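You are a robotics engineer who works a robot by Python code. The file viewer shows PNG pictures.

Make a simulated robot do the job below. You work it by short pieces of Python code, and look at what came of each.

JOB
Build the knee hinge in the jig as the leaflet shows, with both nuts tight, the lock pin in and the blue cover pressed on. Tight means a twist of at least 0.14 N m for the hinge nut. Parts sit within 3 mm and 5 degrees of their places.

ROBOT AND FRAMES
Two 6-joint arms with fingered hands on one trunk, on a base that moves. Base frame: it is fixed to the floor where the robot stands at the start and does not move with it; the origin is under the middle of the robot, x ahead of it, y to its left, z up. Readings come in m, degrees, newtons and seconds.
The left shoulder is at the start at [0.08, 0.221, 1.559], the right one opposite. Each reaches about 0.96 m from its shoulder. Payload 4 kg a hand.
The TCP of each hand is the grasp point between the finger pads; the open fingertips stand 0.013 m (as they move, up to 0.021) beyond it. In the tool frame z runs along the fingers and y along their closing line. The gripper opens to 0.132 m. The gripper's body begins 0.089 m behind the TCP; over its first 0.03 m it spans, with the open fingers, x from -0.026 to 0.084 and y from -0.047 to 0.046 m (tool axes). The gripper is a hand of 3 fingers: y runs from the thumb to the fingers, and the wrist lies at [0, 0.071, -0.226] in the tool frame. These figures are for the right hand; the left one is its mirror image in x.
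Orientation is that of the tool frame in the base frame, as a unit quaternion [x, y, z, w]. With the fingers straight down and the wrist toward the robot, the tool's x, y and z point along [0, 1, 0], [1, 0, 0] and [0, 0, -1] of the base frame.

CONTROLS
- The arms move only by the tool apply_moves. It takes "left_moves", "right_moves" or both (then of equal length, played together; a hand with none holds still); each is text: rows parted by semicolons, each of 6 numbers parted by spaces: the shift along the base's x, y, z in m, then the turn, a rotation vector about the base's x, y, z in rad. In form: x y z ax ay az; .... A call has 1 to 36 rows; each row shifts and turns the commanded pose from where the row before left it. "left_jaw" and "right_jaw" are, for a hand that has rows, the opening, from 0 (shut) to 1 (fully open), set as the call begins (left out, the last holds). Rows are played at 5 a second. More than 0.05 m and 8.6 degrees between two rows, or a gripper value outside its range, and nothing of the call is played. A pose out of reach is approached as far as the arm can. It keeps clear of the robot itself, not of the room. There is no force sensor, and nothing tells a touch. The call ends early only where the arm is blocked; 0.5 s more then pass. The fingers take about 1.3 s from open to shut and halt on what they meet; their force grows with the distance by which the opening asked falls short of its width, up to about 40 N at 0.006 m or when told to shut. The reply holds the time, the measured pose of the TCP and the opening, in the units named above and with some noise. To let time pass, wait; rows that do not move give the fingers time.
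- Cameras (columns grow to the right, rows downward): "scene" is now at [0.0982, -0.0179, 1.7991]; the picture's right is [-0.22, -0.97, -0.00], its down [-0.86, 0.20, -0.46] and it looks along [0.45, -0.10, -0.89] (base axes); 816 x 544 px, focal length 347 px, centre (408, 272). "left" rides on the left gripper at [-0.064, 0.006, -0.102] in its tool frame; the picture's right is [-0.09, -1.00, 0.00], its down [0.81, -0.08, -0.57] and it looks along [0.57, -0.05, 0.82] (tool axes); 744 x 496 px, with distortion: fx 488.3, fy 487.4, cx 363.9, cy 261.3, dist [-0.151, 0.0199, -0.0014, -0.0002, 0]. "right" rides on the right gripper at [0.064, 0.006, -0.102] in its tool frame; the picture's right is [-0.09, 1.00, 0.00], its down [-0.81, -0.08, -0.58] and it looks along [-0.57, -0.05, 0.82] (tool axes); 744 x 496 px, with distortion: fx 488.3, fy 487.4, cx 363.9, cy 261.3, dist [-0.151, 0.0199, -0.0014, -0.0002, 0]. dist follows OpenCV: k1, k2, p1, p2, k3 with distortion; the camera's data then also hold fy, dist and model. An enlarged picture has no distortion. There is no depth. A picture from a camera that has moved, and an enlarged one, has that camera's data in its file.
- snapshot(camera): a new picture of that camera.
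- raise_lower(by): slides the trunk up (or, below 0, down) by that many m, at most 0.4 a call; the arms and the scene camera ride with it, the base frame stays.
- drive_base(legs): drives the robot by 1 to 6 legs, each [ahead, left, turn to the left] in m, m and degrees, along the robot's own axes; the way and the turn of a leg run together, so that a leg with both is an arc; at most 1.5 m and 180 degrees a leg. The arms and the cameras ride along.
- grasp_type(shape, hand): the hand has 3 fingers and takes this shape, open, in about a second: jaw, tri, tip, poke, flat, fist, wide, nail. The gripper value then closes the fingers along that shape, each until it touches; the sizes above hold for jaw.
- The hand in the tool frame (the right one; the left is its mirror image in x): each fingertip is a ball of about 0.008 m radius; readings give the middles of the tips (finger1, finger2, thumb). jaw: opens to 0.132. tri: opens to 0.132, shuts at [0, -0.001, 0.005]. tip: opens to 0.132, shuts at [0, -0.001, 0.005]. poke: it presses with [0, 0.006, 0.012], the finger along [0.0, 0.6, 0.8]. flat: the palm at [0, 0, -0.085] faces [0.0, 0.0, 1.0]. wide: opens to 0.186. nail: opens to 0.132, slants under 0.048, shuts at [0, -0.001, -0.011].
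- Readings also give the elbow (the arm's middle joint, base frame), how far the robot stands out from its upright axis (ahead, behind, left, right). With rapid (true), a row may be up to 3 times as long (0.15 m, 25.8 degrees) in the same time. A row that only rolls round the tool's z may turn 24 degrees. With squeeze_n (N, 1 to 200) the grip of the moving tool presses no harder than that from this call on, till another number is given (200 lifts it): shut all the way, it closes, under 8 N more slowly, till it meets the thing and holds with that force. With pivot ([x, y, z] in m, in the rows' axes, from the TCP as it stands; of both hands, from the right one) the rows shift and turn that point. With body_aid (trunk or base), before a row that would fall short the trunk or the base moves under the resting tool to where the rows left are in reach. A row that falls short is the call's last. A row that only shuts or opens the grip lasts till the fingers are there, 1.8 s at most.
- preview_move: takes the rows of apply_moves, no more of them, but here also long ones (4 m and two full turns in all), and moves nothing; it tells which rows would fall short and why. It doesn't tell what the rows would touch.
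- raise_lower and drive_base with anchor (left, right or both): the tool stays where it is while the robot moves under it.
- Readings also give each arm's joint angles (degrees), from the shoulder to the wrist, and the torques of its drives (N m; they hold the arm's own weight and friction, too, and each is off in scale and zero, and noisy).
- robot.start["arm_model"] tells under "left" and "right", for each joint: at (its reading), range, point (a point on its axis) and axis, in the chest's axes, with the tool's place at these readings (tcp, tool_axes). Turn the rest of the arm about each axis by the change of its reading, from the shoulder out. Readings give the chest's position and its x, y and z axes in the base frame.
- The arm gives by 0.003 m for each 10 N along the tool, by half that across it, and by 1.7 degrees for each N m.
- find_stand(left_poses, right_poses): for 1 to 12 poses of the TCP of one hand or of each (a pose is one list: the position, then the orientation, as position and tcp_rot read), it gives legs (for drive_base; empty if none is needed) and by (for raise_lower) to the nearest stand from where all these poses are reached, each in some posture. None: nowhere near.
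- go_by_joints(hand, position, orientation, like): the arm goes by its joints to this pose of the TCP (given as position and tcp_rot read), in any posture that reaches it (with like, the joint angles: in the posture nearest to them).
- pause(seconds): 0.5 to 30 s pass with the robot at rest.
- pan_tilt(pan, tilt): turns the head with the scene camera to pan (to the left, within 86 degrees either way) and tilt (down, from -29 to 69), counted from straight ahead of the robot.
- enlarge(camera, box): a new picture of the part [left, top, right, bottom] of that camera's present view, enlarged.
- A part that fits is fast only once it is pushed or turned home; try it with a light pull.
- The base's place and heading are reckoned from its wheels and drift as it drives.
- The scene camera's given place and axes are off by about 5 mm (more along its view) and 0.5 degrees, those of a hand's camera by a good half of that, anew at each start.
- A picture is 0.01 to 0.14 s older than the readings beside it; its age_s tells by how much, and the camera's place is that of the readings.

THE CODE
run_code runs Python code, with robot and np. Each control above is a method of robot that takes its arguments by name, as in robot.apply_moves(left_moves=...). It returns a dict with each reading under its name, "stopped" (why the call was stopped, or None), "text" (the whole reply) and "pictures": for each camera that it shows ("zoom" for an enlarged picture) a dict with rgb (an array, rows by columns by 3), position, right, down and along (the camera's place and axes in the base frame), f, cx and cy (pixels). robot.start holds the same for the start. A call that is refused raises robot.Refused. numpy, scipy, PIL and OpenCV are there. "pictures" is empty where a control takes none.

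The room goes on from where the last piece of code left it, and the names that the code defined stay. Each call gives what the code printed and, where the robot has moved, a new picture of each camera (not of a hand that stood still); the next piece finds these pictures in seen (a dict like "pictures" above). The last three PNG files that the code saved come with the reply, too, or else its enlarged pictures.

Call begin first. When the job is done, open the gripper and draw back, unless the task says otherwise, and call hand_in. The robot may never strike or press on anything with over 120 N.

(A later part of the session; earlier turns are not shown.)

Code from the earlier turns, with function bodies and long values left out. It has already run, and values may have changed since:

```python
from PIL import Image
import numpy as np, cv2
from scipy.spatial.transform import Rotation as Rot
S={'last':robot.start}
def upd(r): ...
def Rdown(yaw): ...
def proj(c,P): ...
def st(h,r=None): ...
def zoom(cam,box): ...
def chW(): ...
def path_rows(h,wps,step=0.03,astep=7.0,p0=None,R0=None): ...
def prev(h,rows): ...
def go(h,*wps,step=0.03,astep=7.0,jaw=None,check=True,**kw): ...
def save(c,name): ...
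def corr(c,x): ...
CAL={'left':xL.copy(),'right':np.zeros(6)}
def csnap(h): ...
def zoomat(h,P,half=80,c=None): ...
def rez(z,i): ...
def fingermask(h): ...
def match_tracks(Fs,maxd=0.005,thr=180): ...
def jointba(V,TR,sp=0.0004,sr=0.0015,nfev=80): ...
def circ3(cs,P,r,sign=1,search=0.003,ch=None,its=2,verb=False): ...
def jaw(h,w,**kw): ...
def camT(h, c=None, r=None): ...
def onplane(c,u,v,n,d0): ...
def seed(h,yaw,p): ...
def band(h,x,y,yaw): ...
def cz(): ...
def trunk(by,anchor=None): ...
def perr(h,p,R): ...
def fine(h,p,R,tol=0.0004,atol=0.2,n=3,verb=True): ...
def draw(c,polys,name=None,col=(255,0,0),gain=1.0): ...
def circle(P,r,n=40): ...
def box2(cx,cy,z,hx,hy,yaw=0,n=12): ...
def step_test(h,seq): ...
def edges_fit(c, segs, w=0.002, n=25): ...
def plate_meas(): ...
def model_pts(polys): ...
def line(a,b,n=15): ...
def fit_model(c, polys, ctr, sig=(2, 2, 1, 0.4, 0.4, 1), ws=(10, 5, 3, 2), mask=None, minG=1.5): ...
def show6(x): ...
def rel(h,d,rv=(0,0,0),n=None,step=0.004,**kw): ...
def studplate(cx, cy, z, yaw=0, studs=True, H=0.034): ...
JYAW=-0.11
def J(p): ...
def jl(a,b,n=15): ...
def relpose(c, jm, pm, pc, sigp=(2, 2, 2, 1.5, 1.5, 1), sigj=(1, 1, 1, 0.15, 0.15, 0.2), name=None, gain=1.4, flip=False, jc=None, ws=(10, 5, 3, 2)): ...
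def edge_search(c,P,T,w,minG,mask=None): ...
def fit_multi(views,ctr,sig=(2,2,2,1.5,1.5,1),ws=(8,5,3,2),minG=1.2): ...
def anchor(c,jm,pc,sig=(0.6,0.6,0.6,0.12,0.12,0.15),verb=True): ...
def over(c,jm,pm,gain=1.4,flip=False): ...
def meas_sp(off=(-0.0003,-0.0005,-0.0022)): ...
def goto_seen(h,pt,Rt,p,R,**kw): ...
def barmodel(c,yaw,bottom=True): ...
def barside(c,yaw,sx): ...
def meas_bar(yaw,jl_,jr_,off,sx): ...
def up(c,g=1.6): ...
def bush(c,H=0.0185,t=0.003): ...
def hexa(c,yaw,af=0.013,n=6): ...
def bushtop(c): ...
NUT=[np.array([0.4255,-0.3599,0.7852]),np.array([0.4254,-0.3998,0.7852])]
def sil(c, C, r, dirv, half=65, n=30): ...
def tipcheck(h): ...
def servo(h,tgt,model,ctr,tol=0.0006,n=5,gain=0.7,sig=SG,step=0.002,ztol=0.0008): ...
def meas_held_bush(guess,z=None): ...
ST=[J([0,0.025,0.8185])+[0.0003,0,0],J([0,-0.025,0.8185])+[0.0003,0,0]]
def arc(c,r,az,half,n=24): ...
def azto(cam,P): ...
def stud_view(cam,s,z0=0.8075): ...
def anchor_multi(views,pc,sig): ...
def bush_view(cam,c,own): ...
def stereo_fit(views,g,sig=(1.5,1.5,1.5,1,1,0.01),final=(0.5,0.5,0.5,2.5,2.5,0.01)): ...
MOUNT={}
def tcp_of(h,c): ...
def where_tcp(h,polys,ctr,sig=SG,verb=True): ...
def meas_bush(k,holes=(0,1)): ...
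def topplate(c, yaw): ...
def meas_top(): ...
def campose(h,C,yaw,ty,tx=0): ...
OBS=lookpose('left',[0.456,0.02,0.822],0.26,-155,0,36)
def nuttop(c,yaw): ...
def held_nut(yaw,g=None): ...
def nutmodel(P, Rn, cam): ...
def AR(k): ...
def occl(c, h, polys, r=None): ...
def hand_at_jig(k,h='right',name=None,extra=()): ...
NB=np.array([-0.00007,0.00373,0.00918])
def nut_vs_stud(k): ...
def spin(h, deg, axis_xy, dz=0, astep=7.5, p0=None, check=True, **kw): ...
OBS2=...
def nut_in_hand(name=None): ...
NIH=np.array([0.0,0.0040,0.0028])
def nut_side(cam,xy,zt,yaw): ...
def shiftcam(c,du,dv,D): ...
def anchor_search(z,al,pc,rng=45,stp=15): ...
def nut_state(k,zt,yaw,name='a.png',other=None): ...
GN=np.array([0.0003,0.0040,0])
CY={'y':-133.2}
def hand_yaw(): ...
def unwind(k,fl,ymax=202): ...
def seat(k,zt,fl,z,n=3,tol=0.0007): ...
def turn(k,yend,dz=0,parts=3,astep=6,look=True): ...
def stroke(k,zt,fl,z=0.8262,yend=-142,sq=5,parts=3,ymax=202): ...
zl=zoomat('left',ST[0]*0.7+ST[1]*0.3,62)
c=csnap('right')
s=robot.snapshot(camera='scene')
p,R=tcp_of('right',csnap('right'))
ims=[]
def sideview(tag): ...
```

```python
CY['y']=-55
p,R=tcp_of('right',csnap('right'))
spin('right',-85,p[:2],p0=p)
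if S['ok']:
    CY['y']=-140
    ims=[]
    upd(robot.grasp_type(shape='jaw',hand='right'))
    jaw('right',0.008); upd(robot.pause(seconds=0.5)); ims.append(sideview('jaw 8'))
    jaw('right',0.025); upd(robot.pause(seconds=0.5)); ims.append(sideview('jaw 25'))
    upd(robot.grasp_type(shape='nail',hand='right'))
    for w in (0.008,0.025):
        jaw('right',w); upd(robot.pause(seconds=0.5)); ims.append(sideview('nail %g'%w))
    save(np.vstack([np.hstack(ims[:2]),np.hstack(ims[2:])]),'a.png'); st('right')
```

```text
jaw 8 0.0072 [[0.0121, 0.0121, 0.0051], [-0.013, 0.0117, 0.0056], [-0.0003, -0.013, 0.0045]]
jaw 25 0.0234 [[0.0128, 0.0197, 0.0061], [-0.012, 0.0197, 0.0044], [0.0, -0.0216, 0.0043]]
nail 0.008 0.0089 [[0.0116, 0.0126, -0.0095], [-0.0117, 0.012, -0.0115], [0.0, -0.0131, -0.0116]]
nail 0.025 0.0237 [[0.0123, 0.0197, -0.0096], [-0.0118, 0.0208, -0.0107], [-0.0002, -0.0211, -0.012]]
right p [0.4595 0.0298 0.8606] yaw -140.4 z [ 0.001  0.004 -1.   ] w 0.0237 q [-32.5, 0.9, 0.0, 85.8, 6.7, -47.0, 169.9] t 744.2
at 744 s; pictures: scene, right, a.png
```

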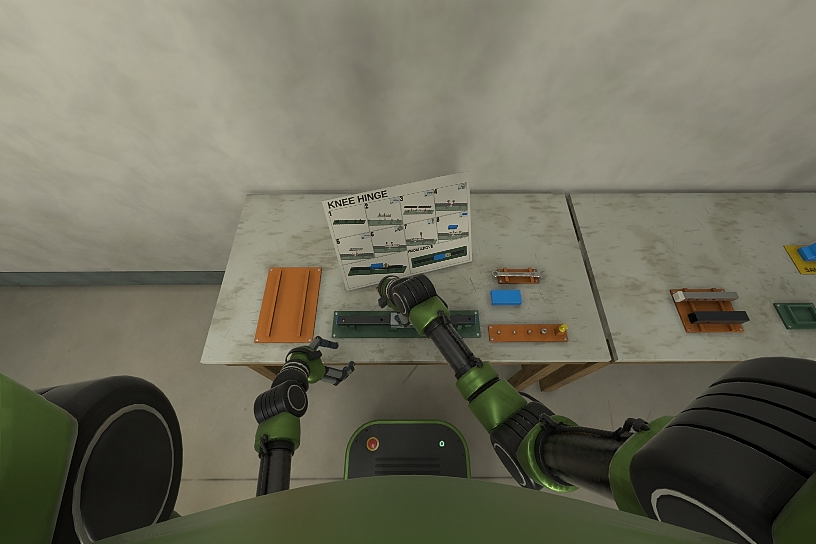

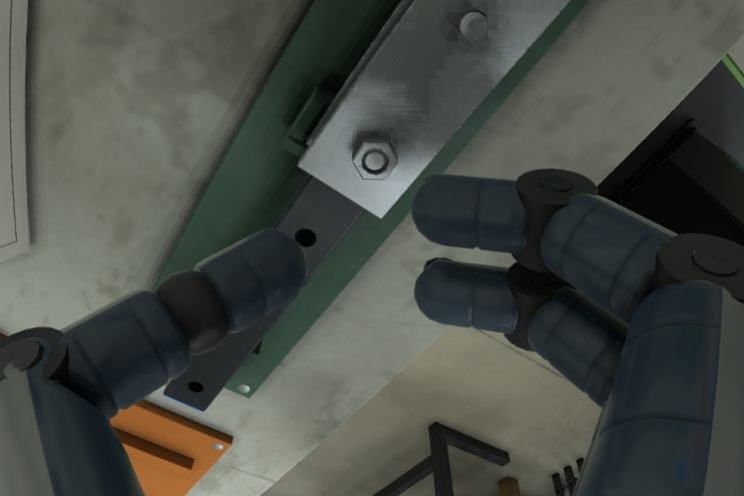

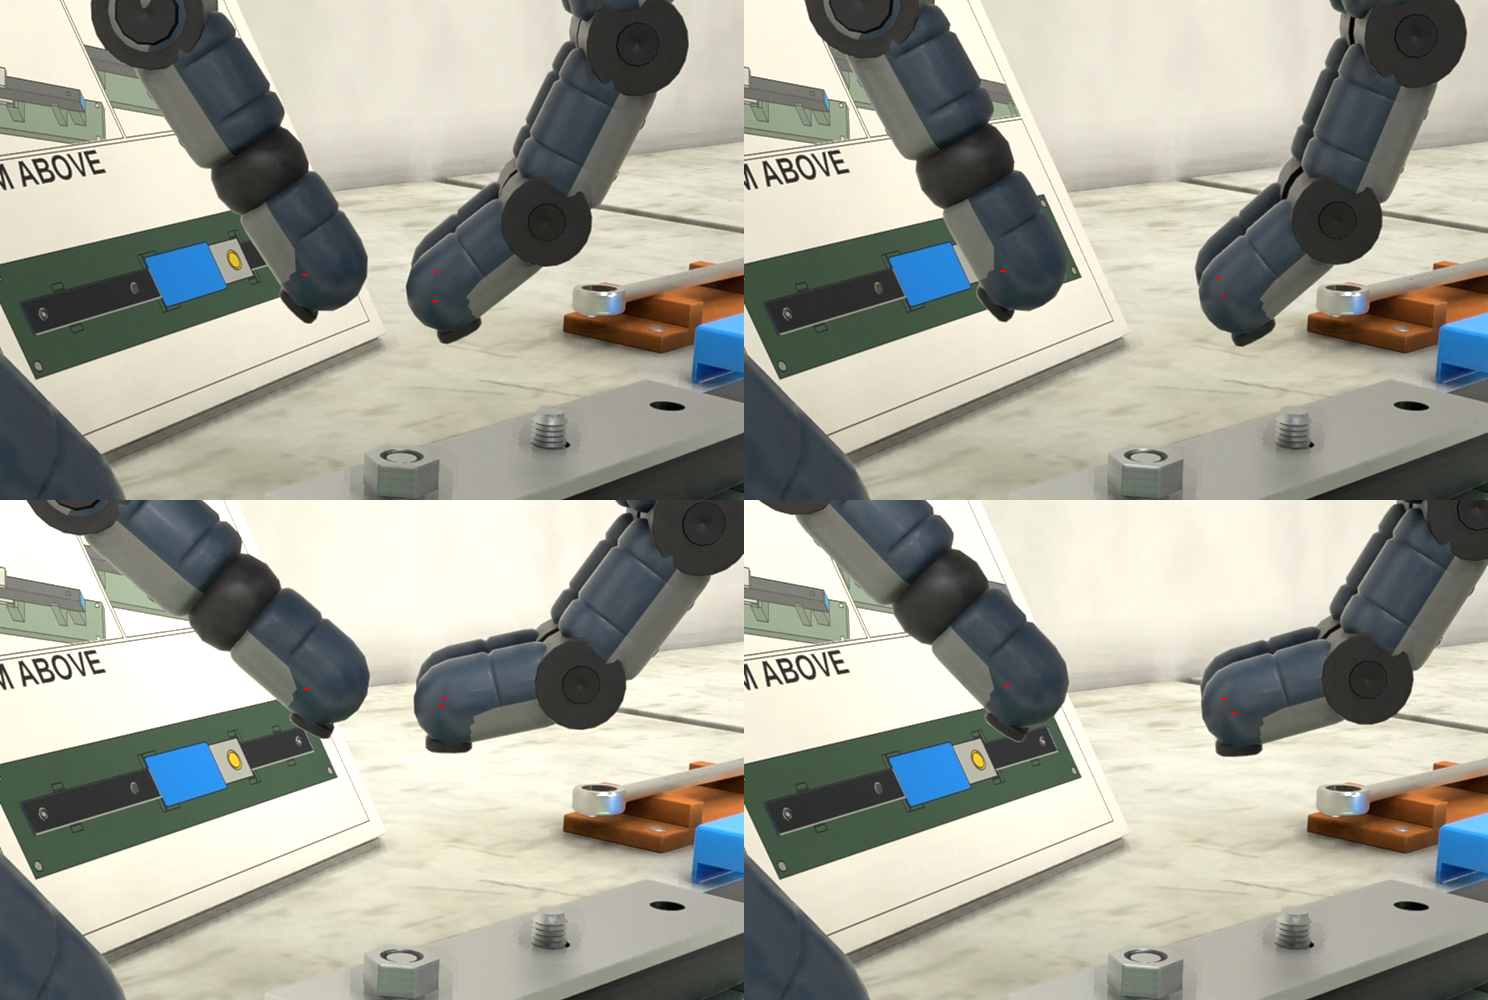

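```python
upd(robot.grasp_type(shape='jaw',hand='right')); jaw('right',0.02)
c=csnap('left'); u,v=proj(c,ST[0]*0.5+ST[1]*0.5-[0,0,0.002]); BOXL=[u-72,v-48,u+72,v+48]
def zl_raw():
    z=zoom('left',BOXL); return corr(z,CAL['left'])
def ALk(k): return [box2(*J([0.0002,-0.0227,0.811]),0.018,0.0675,JYAW,n=40),line(J([-0.0178,0.0448,0.807]),J([-0.0178,-0.09,0.807]),40),line(J([-0.0178,0.0448,0.807]),J([0.018,0.0448,0.807]),25),line(J([-0.0178,0.0448,0.807]),J([-0.0178,0.0448,0.811]),10),circle(ST[1-k],0.003,30),circle(J([0.0002,-0.072,0.811]),0.0042,30)]
z=zl_raw(); z,inf=anchor_search(z,ALk(0),ST[0],rng=28); print(inf)
m=nut_side(z,ST[0],0.819,4.7)
save(np.hstack([up(z,1.5),over(z,ALk(0),m,1.5,flip=True)]),'a.png'); ZL0=z
```

```text
(np.int64(-16), np.int64(11), 0.76)
at 748 s; pictures: scene, right, a.png
```

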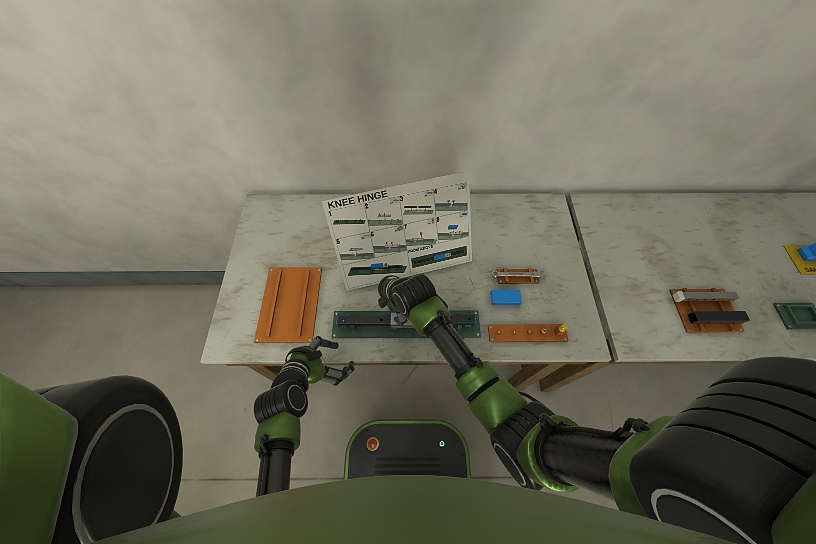

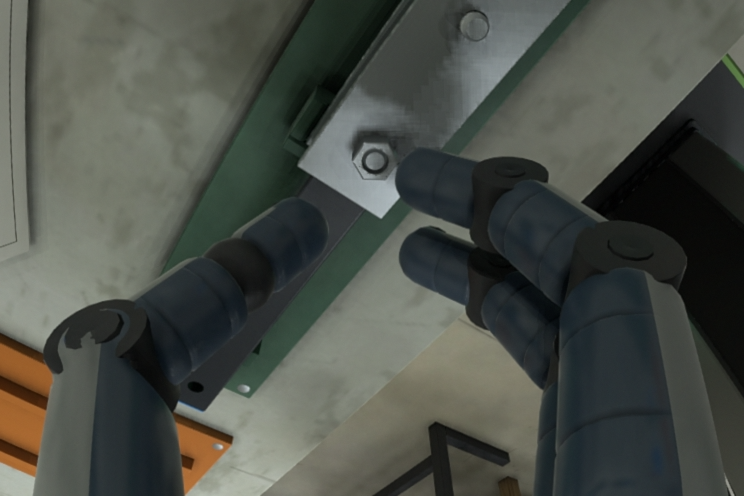

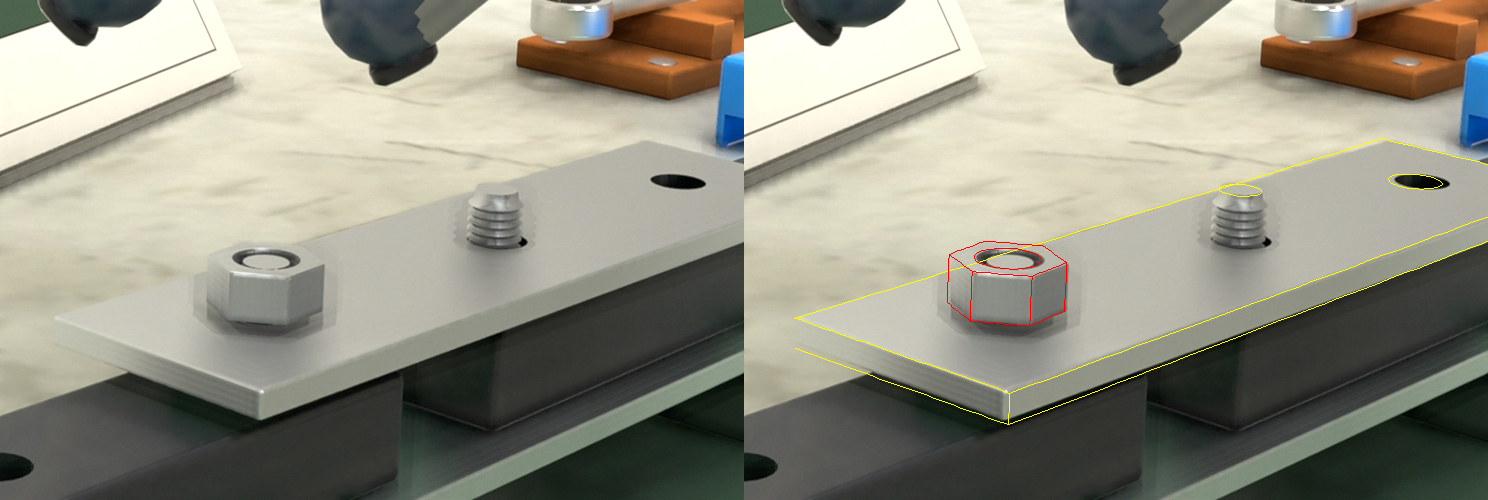

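```python
def zl_fix():
    z=zl_raw(); d=dict(ZL0); d['rgb']=z['rgb']; d.pop('gray',None)
    a=cv2.cvtColor(np.asarray(ZL0['rgb']),cv2.COLOR_RGB2GRAY); b=cv2.cvtColor(np.asarray(z['rgb']),cv2.COLOR_RGB2GRAY)
    T=a[20:110,60:420]; res=cv2.matchTemplate(b[0:140,30:450],T,cv2.TM_CCOEFF_NORMED); _,mx,_,loc=cv2.minMaxLoc(res); du,dv=loc[0]-30,loc[1]-20
    if mx>0.7: d['cx']=d['cx']+du; d['cy']=d['cy']+dv
    return d,(du,dv,round(mx,2))
def nut_state(k,zt,yaw,name='a.png'):
    upd(robot.pause(seconds=0.5)); z,inf=zl_fix(); best=None
    for dz in (-0.0006,0,0.0006):
        for dy in (-20,0,20):
            m=nut_side(z,ST[k],zt+dz,yaw+dy); P=np.array([ST[k][0],ST[k][1],zt+dz])
            x,tf,info=fit_multi([(z,m)],P,sig=(0.2,0.2,0.7,0.01,0.01,10),ws=(3,2,1.5,1),minG=0.8); s=info['inl']*info['n']/len(model_pts(m)[0])
            if best is None or s>best[0]: best=(s,P[2]+x[2],yaw+dy+np.degrees(x[5]),tf(m))
    print(inf,'nut top z %.4f gap mm %.2f flats at %.1f score %.2f'%(best[1],(best[1]-0.0065-0.811)*1000,best[2]%60,best[0]))
    save(np.hstack([up(z,1.5),over(z,ALk(k),best[3],1.5,flip=True)]),name); return best[1],best[2]%60
zt,fl=nut_state(0,0.819,4.7)
rel('right',[0,0,-0.02],step=0.007)
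zt,fl=stroke(0,zt,fl,z=0.8265,yend=-115)
```

```text
(0, 0, 1.0) nut top z 0.8189 gap mm 1.44 flats at 3.6 score 0.94
 cam fix mm [-0.52 -0.15 -1.12] deg [-0.03 -0.19 -0.22] 230 0.88
  seat err [  0.04  -1.18 -14.36] tilt [-0.003  0.001]
 cam fix mm [-0.55 -0.33 -1.14] deg [-0.   -0.19 -0.21] 250 0.91
  seat err [ 0.08 -0.52 -0.08] tilt [-0.003  0.   ]
0.0018 [[0.012, 0.0085, 0.0044], [-0.0121, 0.0078, 0.0053], [-0.0004, -0.0099, 0.0046]]
  yaw 84 z 0.8284 0.0012 [[0.0123, 0.0074, 0.005], [-0.0121, 0.0078, 0.0053], [0.0, -0.0067, 0.0022]] [-0.19, 12.8, -0.66, 5.49, -0.25, -0.55, 0.11]
  yaw -15 z 0.8273 0.0011 [[0.0111, 0.0064, 0.0039], [-0.0121, 0.0078, 0.0053], [-0.0007, -0.0043, 0.0022]] [-1.01, 12.91, -0.6, 5.67, 0.32, -0.53, 0.1]
  yaw -115 z 0.8280 0.0007 [[0.0118, 0.0055, 0.0041], [-0.0115, 0.0054, 0.0041], [-0.0007, -0.0043, 0.0022]] [-1.14, 6.12, -0.61, 6.18, 0.28, -0.48, 0.17]
(0, 0, 1.0) nut top z 0.8180 gap mm 0.47 flats at 37.6 score 0.95
at 780 s; pictures: scene, right, b.png, c.png, a.png
```

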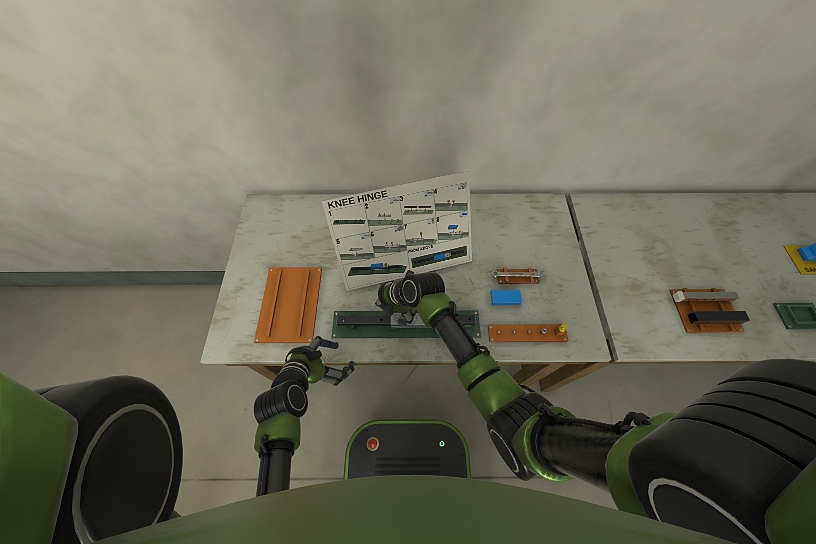

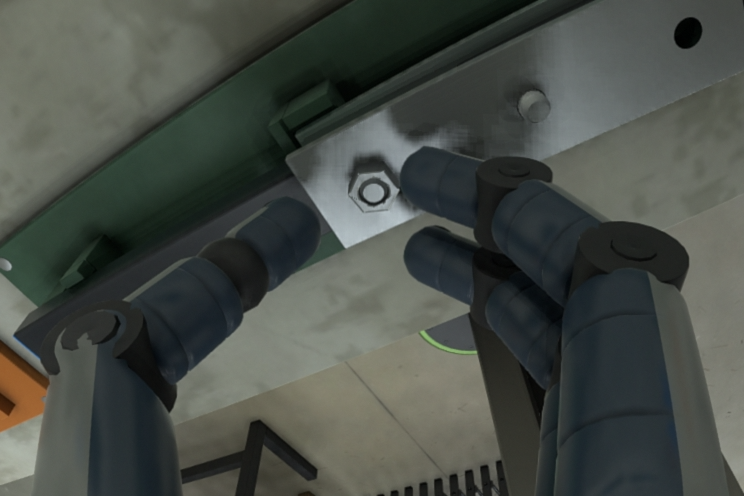

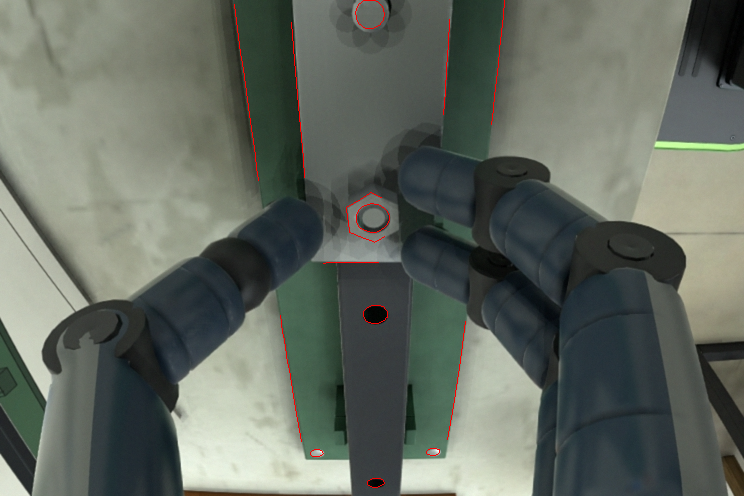

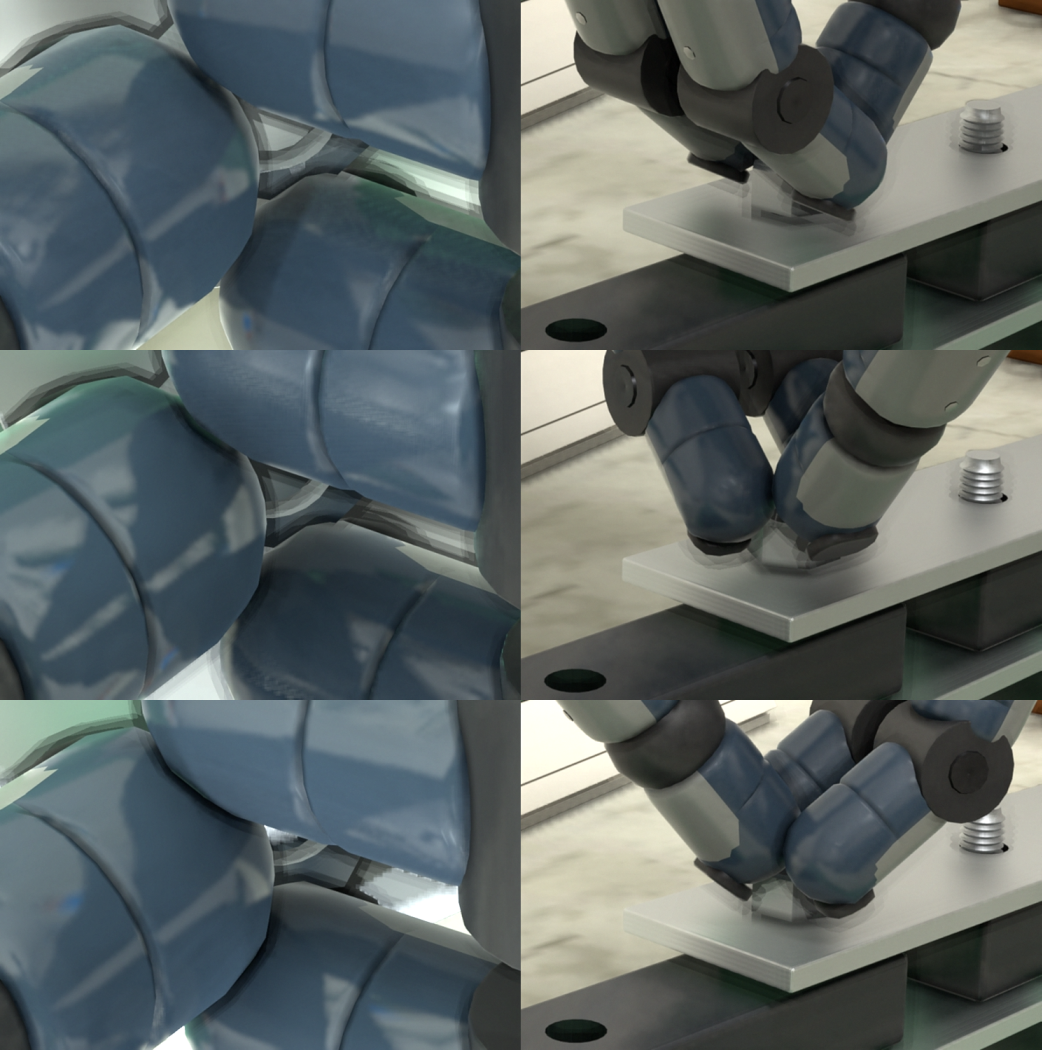

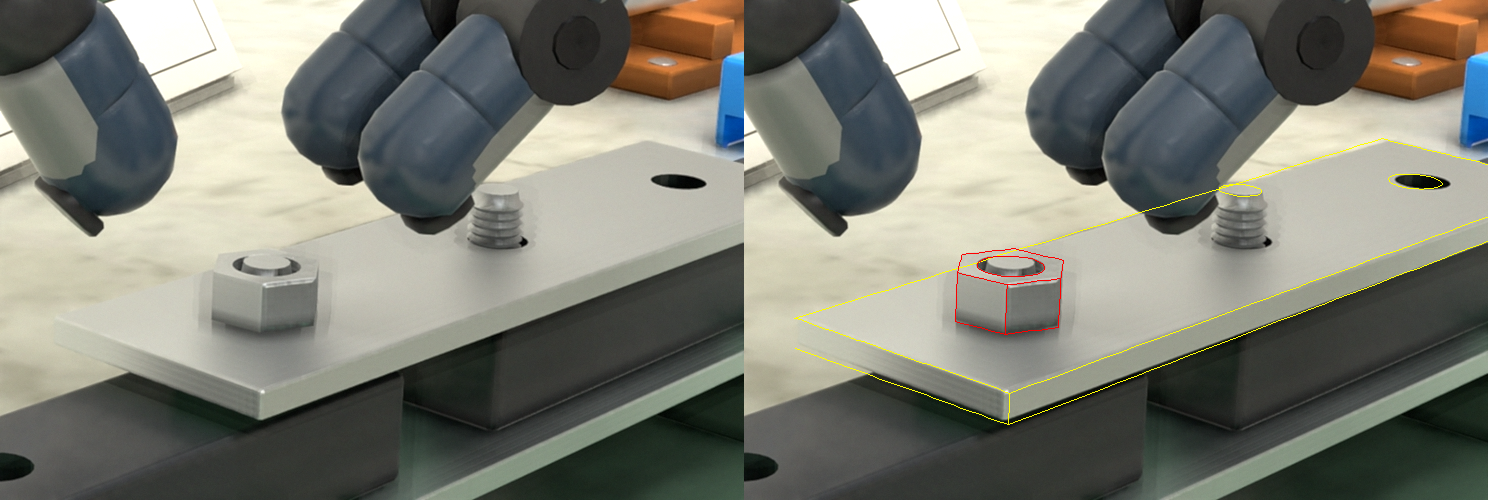

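```python
import linecache
NS={0:(zt,fl)}
keys=[k for k in linecache.cache if not k.endswith('.py') or 'site-packages' not in k]
print(stroke.__code__.co_filename, [k for k in keys if k.startswith('<')][-30:])
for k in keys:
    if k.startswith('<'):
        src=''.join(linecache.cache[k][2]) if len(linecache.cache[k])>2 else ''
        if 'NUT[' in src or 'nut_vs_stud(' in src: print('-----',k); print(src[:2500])
```

```text
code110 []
at 780 s; pictures: none, as the robot has not moved
```

```python
p,R=tcp_of('right',csnap('right')); y0=hand_yaw()
spin('right',149-y0,p[:2],p0=p,astep=8.4); CY['y']=149
YN=149; RN=Rdown(YN); jaw('right',0.018)
tgt=NUT[1]-RN@np.array([0.0004,0.0025,0.0028])
if S['ok']: go('right',([0.456,0.0,0.87],YN),([0.45,-0.1,0.87],YN),(tgt+[0,0,0.075],YN),step=0.025)
if S['ok']: go('right',(tgt+[0,0,0.02],YN),step=0.006)
st('right')
if S['ok']:
    NM=nuttop(NUT[1],30)
    z=zoomat('right',NUT[1],70); x,tf,info=fit_multi([(z,NM)],NUT[1],sig=(1,1,0.1,0.01,0.01,5)); print(show6(x),info); draw(z,tf(NM),'a.png',gain=1.3)
```

```text
right p [ 0.4272 -0.4015  0.8072] yaw 148.7 z [-0.004  0.002 -1.   ] w 0.0194 q [26.1, -6.5, 0.0, 84.6, -5.2, -38.5, -172.3] t 794.9
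mm [-1.04  0.81  0.05] deg [ 0.   -0.   -0.11] {'n': 71, 'inl': 0.62, 'sd': array([0.05, 0.05, 0.1 , 0.01, 0.01, 0.85])}
at 795 s; pictures: scene, right, a.png
```

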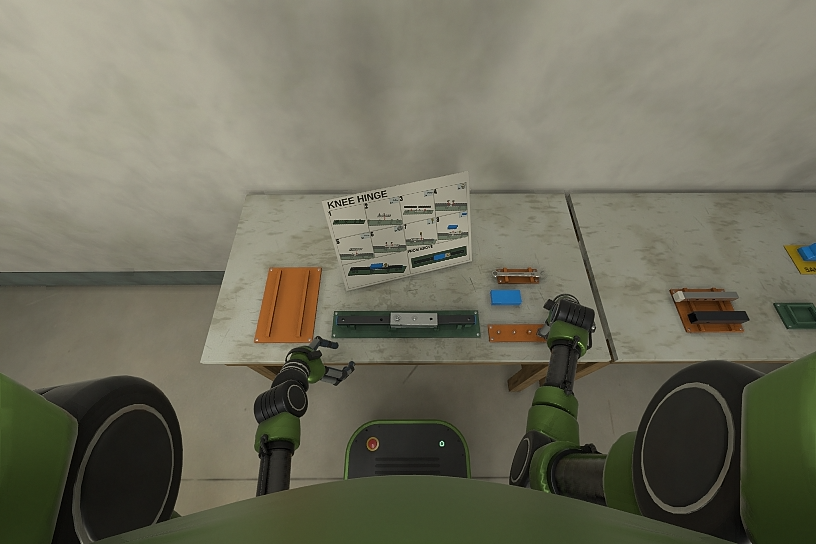

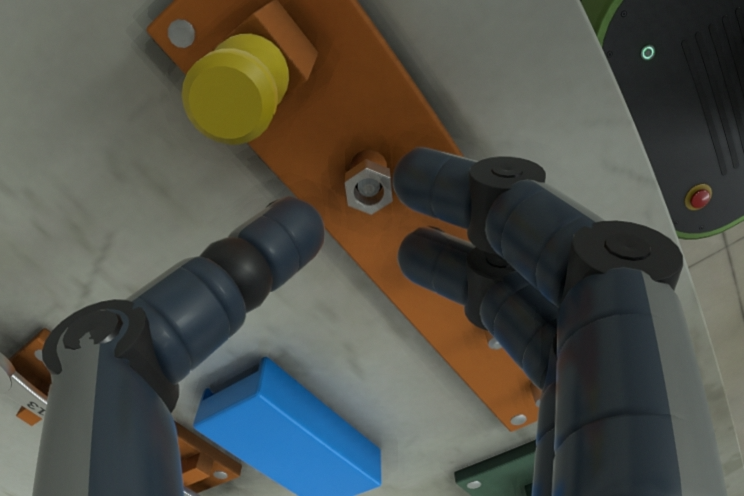

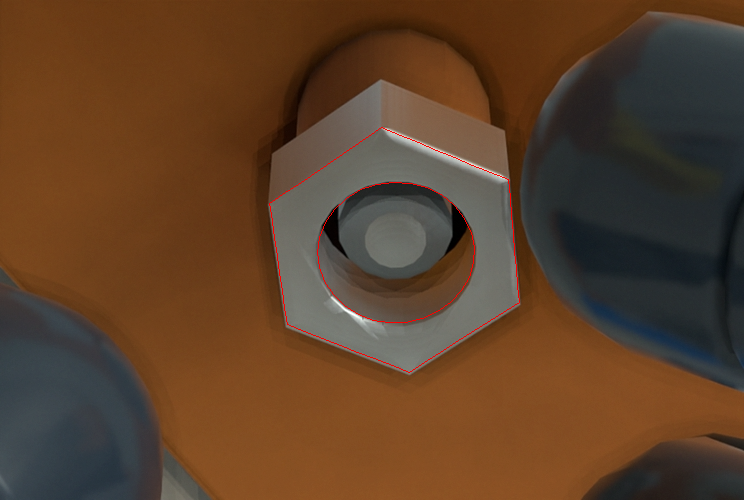

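```python
NIH=np.array([0.0004,0.0025,0.0028]); tgt=NUT[1]-RN@NIH
pt,Rt,c,pl,e=servo('right',tgt,NM,NUT[1],tol=0.0005,n=6,gain=0.7,ztol=0.0007)
draw(c,NM,'b.png',gain=1.3)
if np.linalg.norm(e)<0.0012:
    r=jaw('right',0.011,squeeze_n=5); r=jaw('right',0,squeeze_n=5); print(r['right_width'],r['right_fingertips'])
    upd(robot.pause(seconds=0.5)); save(held_nut(30),'a.png')
```

```text
read [ 0.4271 -0.4014  0.8073] cam [ 0.4271 -0.4002  0.809 ] seen [ 0.4284 -0.4004  0.8081] yaw 148.82 z [-0.004  0.    -1.   ]
read [ 0.4284 -0.4015  0.7887] cam [ 0.4271 -0.401   0.7877] seen [ 0.4284 -0.401   0.7874] yaw 148.76 z [-0.004 -0.001 -1.   ]
read [ 0.4283 -0.4015  0.7887] cam [ 0.427  -0.4009  0.7877] seen [ 0.4284 -0.401   0.7873] yaw 148.76 z [-0.004 -0.001 -1.   ]
read [ 0.4285 -0.4011  0.788 ] cam [ 0.4285 -0.4008  0.7881] seen [ 0.4279 -0.4002  0.7877] yaw 148.75 z [-0.004 -0.    -1.   ]
read [ 0.4265 -0.4008  0.7881] cam [ 0.4281 -0.401   0.7886] seen [ 0.4274 -0.4004  0.7881] yaw 148.75 z [-0.004 -0.    -1.   ]
left over mm [ 0.34 -0.34 -0.14]
0.0012 [[0.0121, 0.0073, 0.0048], [-0.0115, 0.0074, 0.005], [0.0005, -0.0108, 0.0047]]
in tool mm [-0.03  1.93  2.86] tilt/turn [-11.9   5.8  -3.3] {'n': 60, 'inl': 0.43, 'sd': array([0.21, 0.27, 0.55, 0.8 , 0.8 , 1.14])}
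at 805 s; pictures: scene, right, b.png, a.png
```

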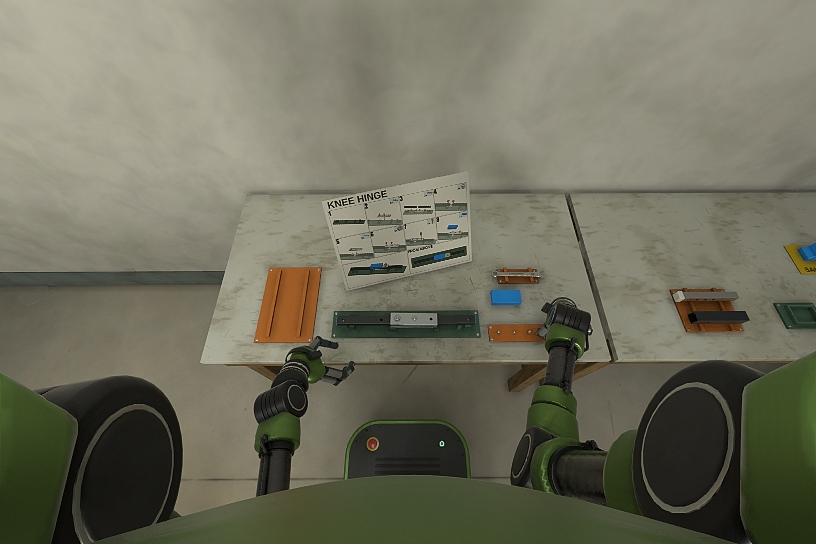

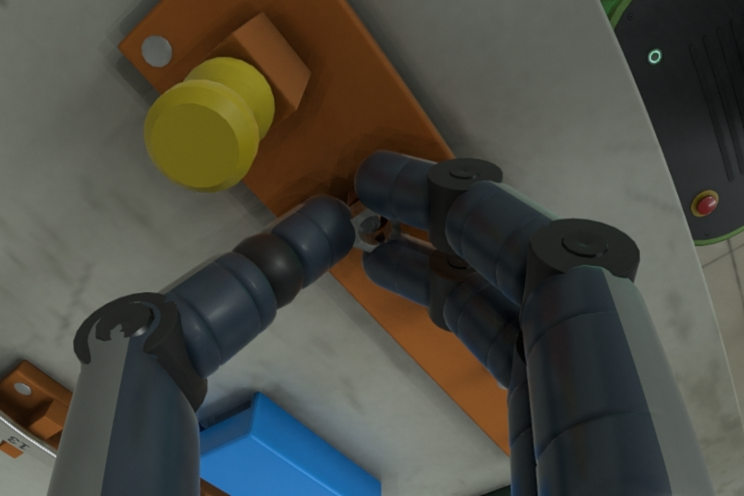

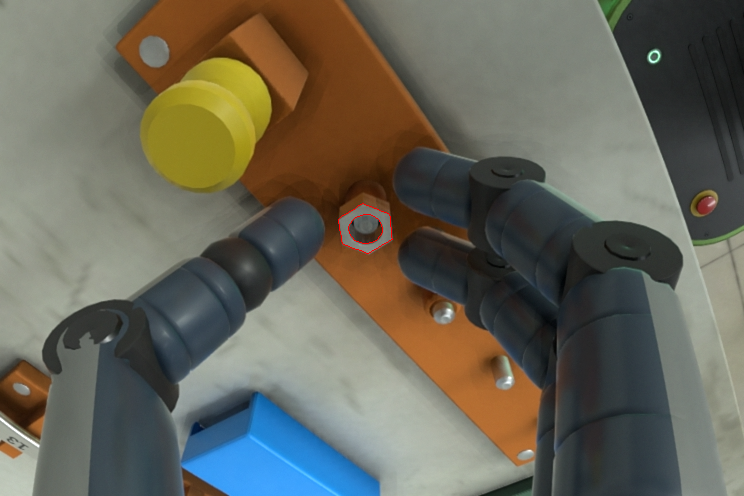

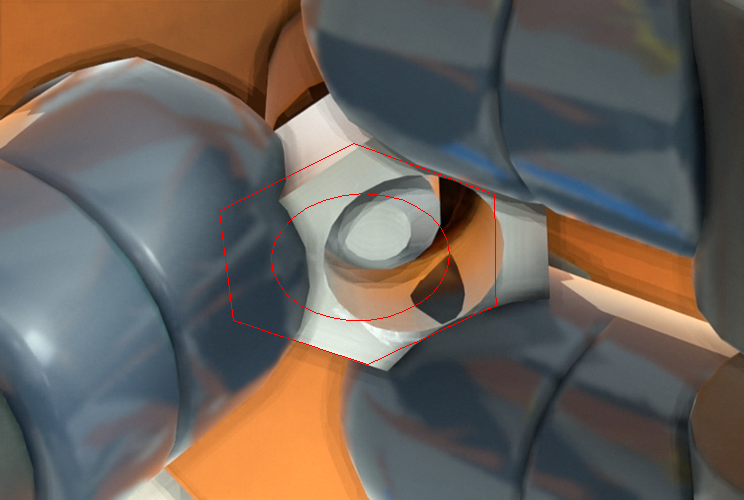

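```python
rel('right',-RN[:,1]*0.0008+[0,0,0.002],n=3); rel('right',[0,0,0.01],step=0.0015)
upd(robot.pause(seconds=0.5)); print(S['last']['right_width'],S['last']['right_fingertips'])
NIH=np.array([0.0,0.0040,0.0028])
def fit_held(yaw):
    c=csnap('right'); p,R=tcp_of('right',c); z=zoomat('right',p+R@NIH,62,c); best=[]
    for tx in (0,6,12,18):
      for y in (0.004,0.005):
        P=p+R@np.array([0.0,y,0.0028]); Rn=Rot.from_rotvec(R[:,0]*np.radians(tx)).as_matrix()@Rot.from_euler('z',yaw,degrees=True).as_matrix()
        m=nutmodel(P,Rn,z); x,tf,info=fit_multi([(z,m)],P,sig=(1,1,0.5,5,5,4),ws=(5,3,2,2))
        ax=Rot.from_rotvec(x[3:]).as_matrix()@Rn[:,2]; best.append((info['inl']*info['n'],tf(m),(R.T@(P+x[:3]-p)*1000).round(2),np.degrees(R.T@ax).round(1),(R.T@(P+x[:3]-ax*0.0065-p)*1000).round(2)))
        print(tx,y,round(best[-1][0]),best[-1][2:],)
    b=max(best,key=lambda t:t[0]); save(np.hstack([draw(z,[],gain=1.6),draw(z,b[1],gain=1.6)]),'a.png'); return b
b=fit_held(149)
```

```text
0.0007 [[0.0121, 0.0073, 0.0048], [-0.0115, 0.0074, 0.005], [0.0005, -0.0108, 0.0047]]
0 0.004 56 (array([-0.15,  4.07,  2.92]), array([  0.1,   0.6, -57.3]), array([-0.17,  4.01,  9.42]))
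0 0.005 85 (array([0.39, 5.01, 2.26]), array([  0.8,   6.7, -56.9]), array([0.3 , 4.25, 8.72]))
6 0.004 44 (array([-0.32,  4.35,  3.04]), array([ -0.5,   2.6, -57.2]), array([-0.26,  4.05,  9.53]))
6 0.005 83 (array([0.32, 5.01, 2.37]), array([  0.8,   6.8, -56.9]), array([0.23, 4.24, 8.83]))
12 0.004 40 (array([-0.2,  4.1,  2.7]), array([ -3.5,   8.1, -56.6]), array([0.19, 3.18, 9.13]))
12 0.005 83 (array([0.34, 5.02, 2.36]), array([  0.9,   6.9, -56.9]), array([0.24, 4.24, 8.81]))
18 0.004 39 (array([-0.18,  4.03,  2.94]), array([ -3.2,  13.3, -55.6]), array([0.18, 2.52, 9.25]))
18 0.005 83 (array([0.33, 5.02, 2.37]), array([  0.8,   7. , -56.9]), array([0.23, 4.23, 8.82]))
at 808 s; pictures: scene, right, a.png
```

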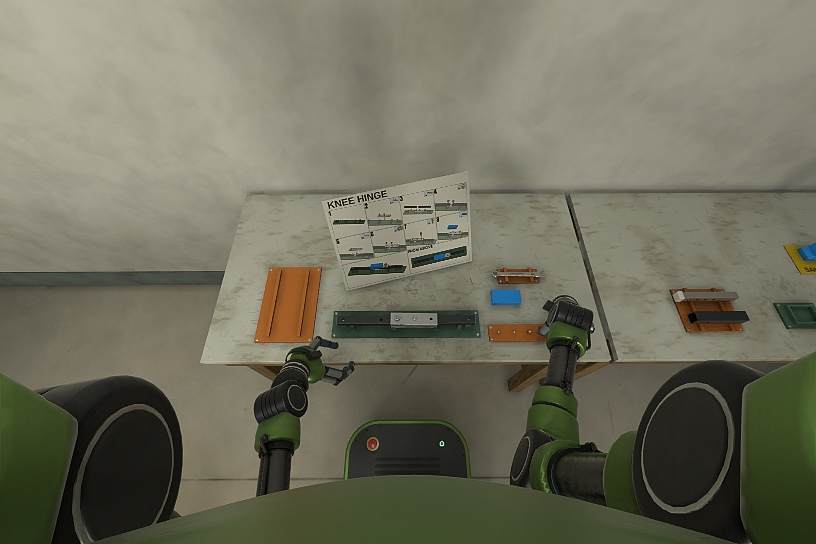

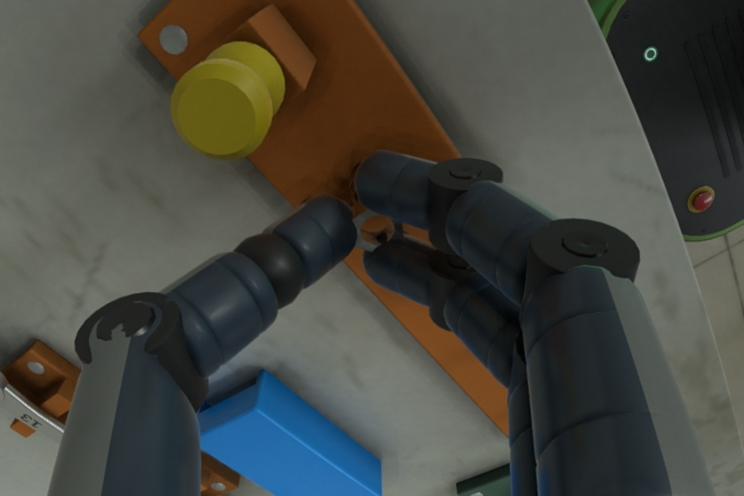

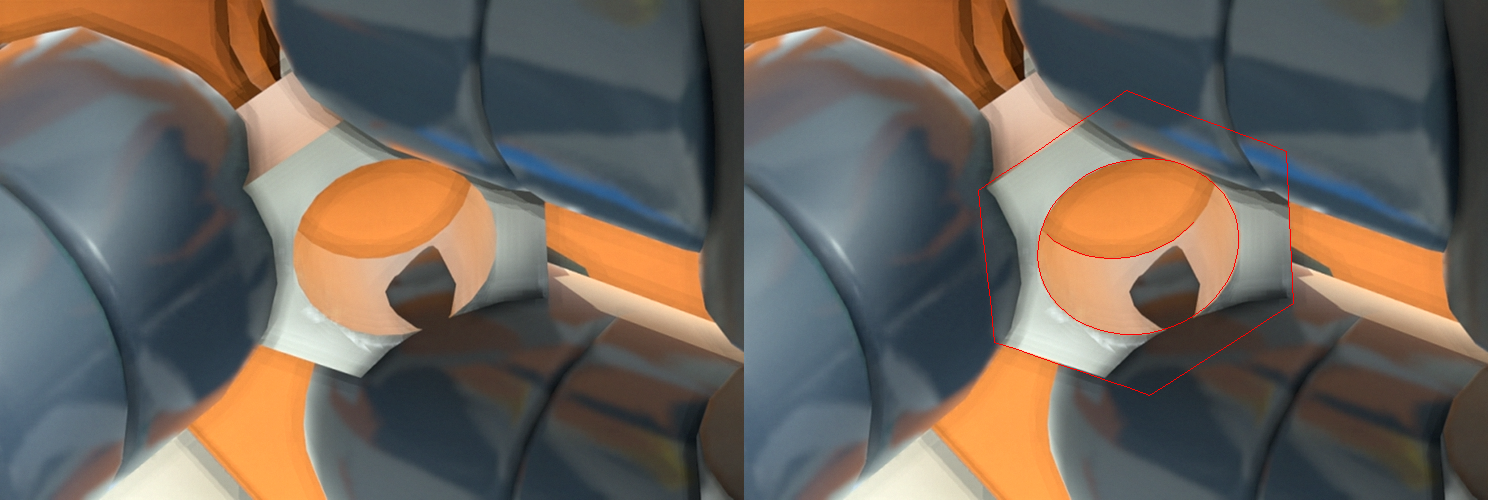

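```python
NB=np.array([0.00025,0.00424,0.0088])
rel('right',[0,0,0.055],step=0.008)
for YS in (197,193,189):
    RS=Rdown(YS); ok,t=prev('right',path_rows('right',[([0.44,-0.17,0.857],YN),(ST[1]+[0,0,0.028]-RS@NB,YS)],0.02,5)); print(YS,ok,t[:150])
    if ok: break
go('right',([0.44,-0.17,0.857],YN),(ST[1]+[0,0,0.028]-RS@NB,YS),step=0.02,astep=5); CY['y']=YS
if S['ok']: go('right',(ST[1]+[0,0,0.008]-RS@NB,YS),step=0.003); st('right')
if S['ok']:
    b=fit_held(YS); Image.open('a.png').save('c.png'); NB=b[4]/1000
    e=nut_vs_stud(1)
```

```text
!! None ['right hand out of reach, approached as far as the arm can: row 4 (row 4: joint 6 at its end (1 is at the shoulder); short by 0.008 m and 1.0 degrees)']
197 True every row is in reach
right fingertips at the last pose, as now bent (base frame): [[0.586, -0.194, 0.851], [0.588, -0.17, 0.851], [0.604, -0.183, 0.8
right p [ 0.4614 -0.0229  0.8353] yaw -163.1 z [ 0.003  0.001 -1.   ] w 0.0006 q [-29.8, -2.0, 0.0, 84.7, -11.8, -43.7, -161.7] t 816.7
0 0.004 47 (array([-0.31,  4.37,  2.71]), array([ -1.4,   1.8, -57.3]), array([-0.15,  4.18,  9.21]))
0 0.005 69 (array([0.23, 5.11, 2.41]), array([  0.7,   6.4, -56.9]), array([0.15, 4.39, 8.87]))
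6 0.004 50 (array([-0.33,  4.33,  2.8 ]), array([ -2.9,   5.4, -57. ]), array([-0.01,  3.72,  9.26]))
6 0.005 67 (array([0.33, 5.12, 2.27]), array([  0.9,   6.4, -56.9]), array([0.23, 4.39, 8.73]))
12 0.004 40 (array([-0.21,  4.23,  2.91]), array([ -3.7,   8. , -56.6]), array([0.21, 3.31, 9.34]))
12 0.005 63 (array([0.23, 5.12, 2.5 ]), array([  1. ,   6.7, -56.9]), array([0.12, 4.35, 8.96]))
18 0.004 39 (array([-0.14,  4.15,  2.93]), array([ -2.1,  15.2, -55.2]), array([0.1 , 2.43, 9.19]))
18 0.005 45 (array([0.24, 4.96, 2.82]), array([ -1.7,  12.1, -56. ]), array([0.44, 3.59, 9.17]))
 cam fix mm [ 0.09 -0.95 -0.58] deg [-0.   -0.13 -0.24] 247 0.74
nut bottom - stud top mm [1.93 0.41 8.08] tcp [ 0.4624 -0.0215  0.8355]
at 817 s; pictures: scene, right, c.png, b.png, a.png
```

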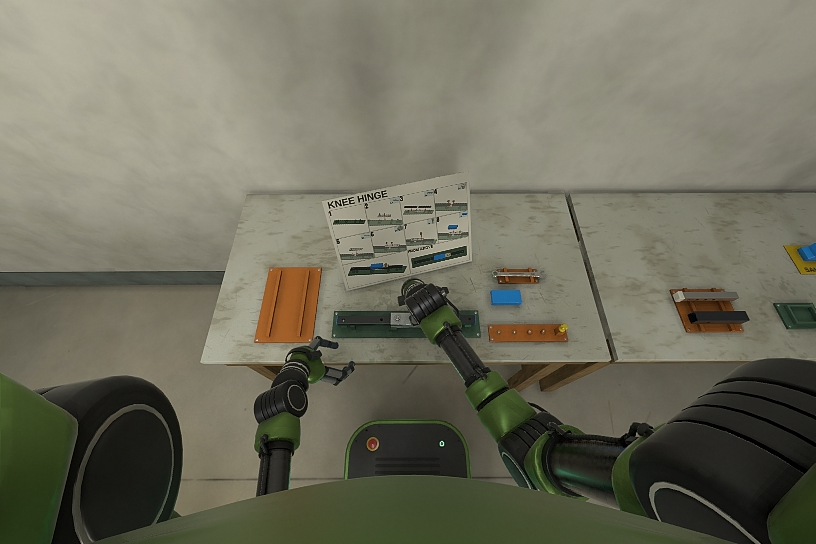

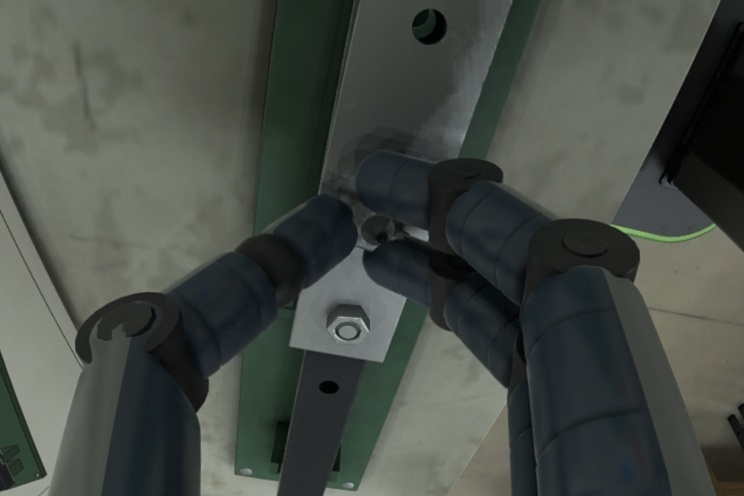

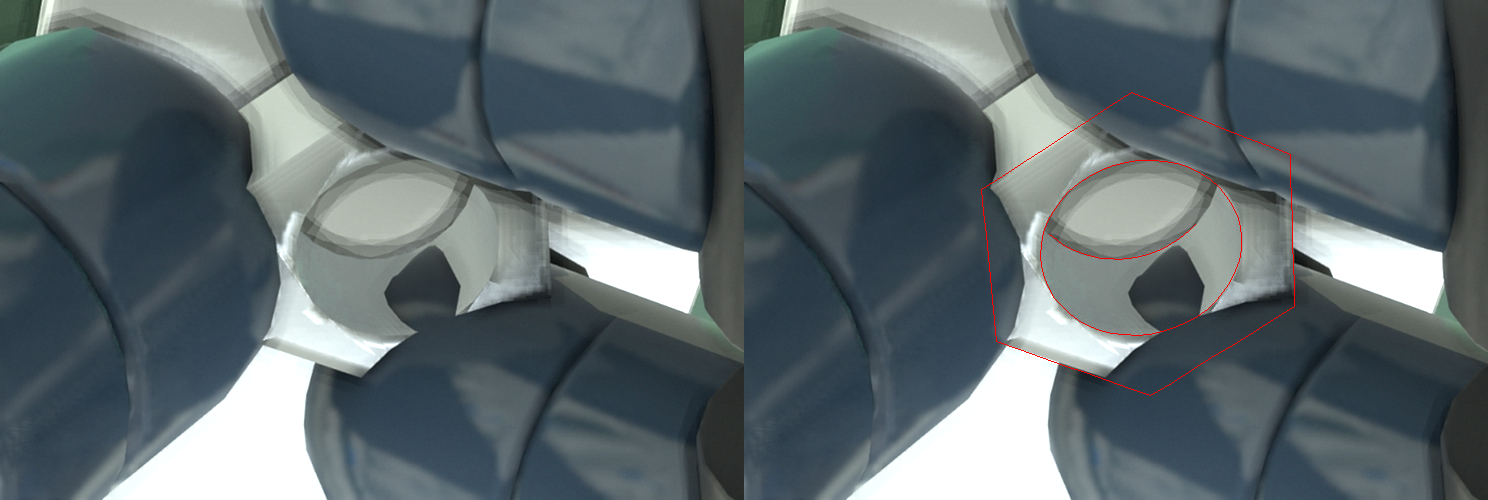

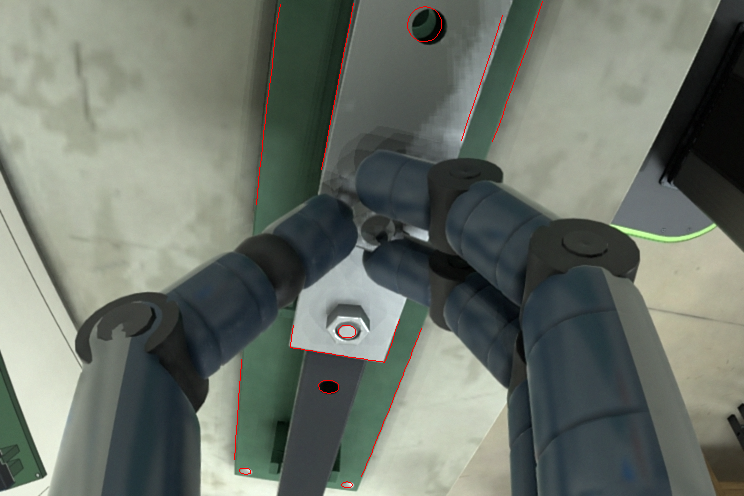

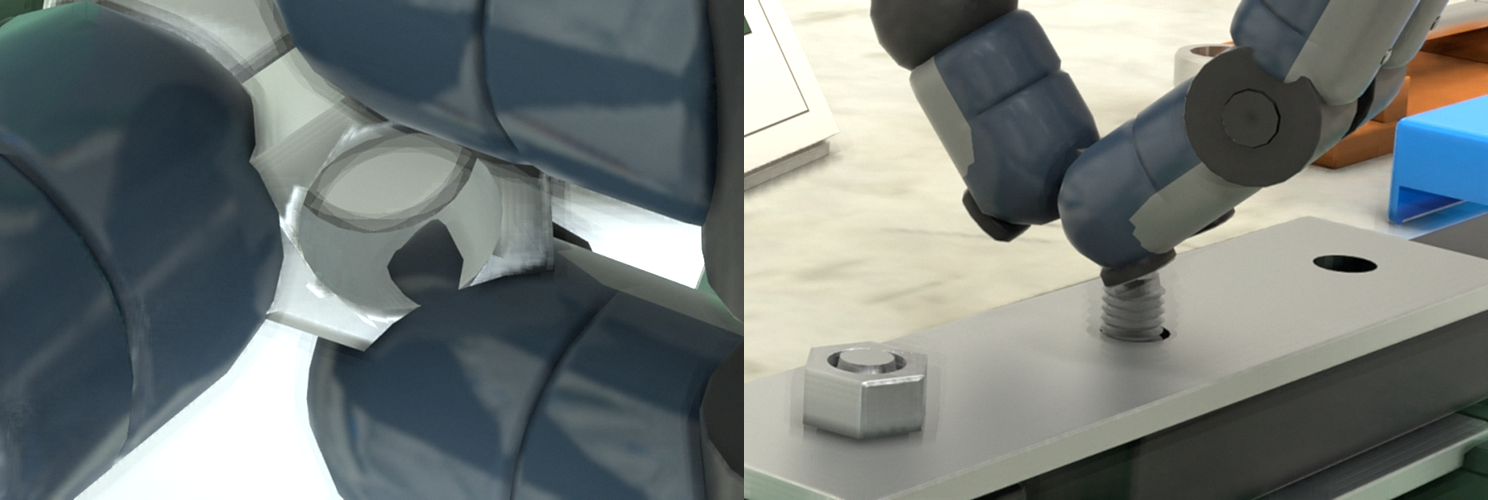

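```python
rel('right',[-e[0],-e[1],0.002-e[2]],step=0.001); e=nut_vs_stud(1)
if np.linalg.norm(e[:2])>0.0005:
    rel('right',[-e[0]*0.8,-e[1]*0.8,0],n=3); e=nut_vs_stud(1)
```

```text
cam fix mm [-0.12 -0.54 -0.09] deg [ 0.02 -0.13 -0.29] 234 0.73
nut bottom - stud top mm [-0.54 -1.44  1.62] tcp [ 0.4599 -0.0234  0.829 ]
 cam fix mm [-0.33 -1.1  -0.82] deg [-0.09 -0.12  0.04] 227 0.78
nut bottom - stud top mm [-0.47  0.17  1.55] tcp [ 0.46   -0.0218  0.8289]
at 821 s; pictures: scene, right, b.png, a.png
```

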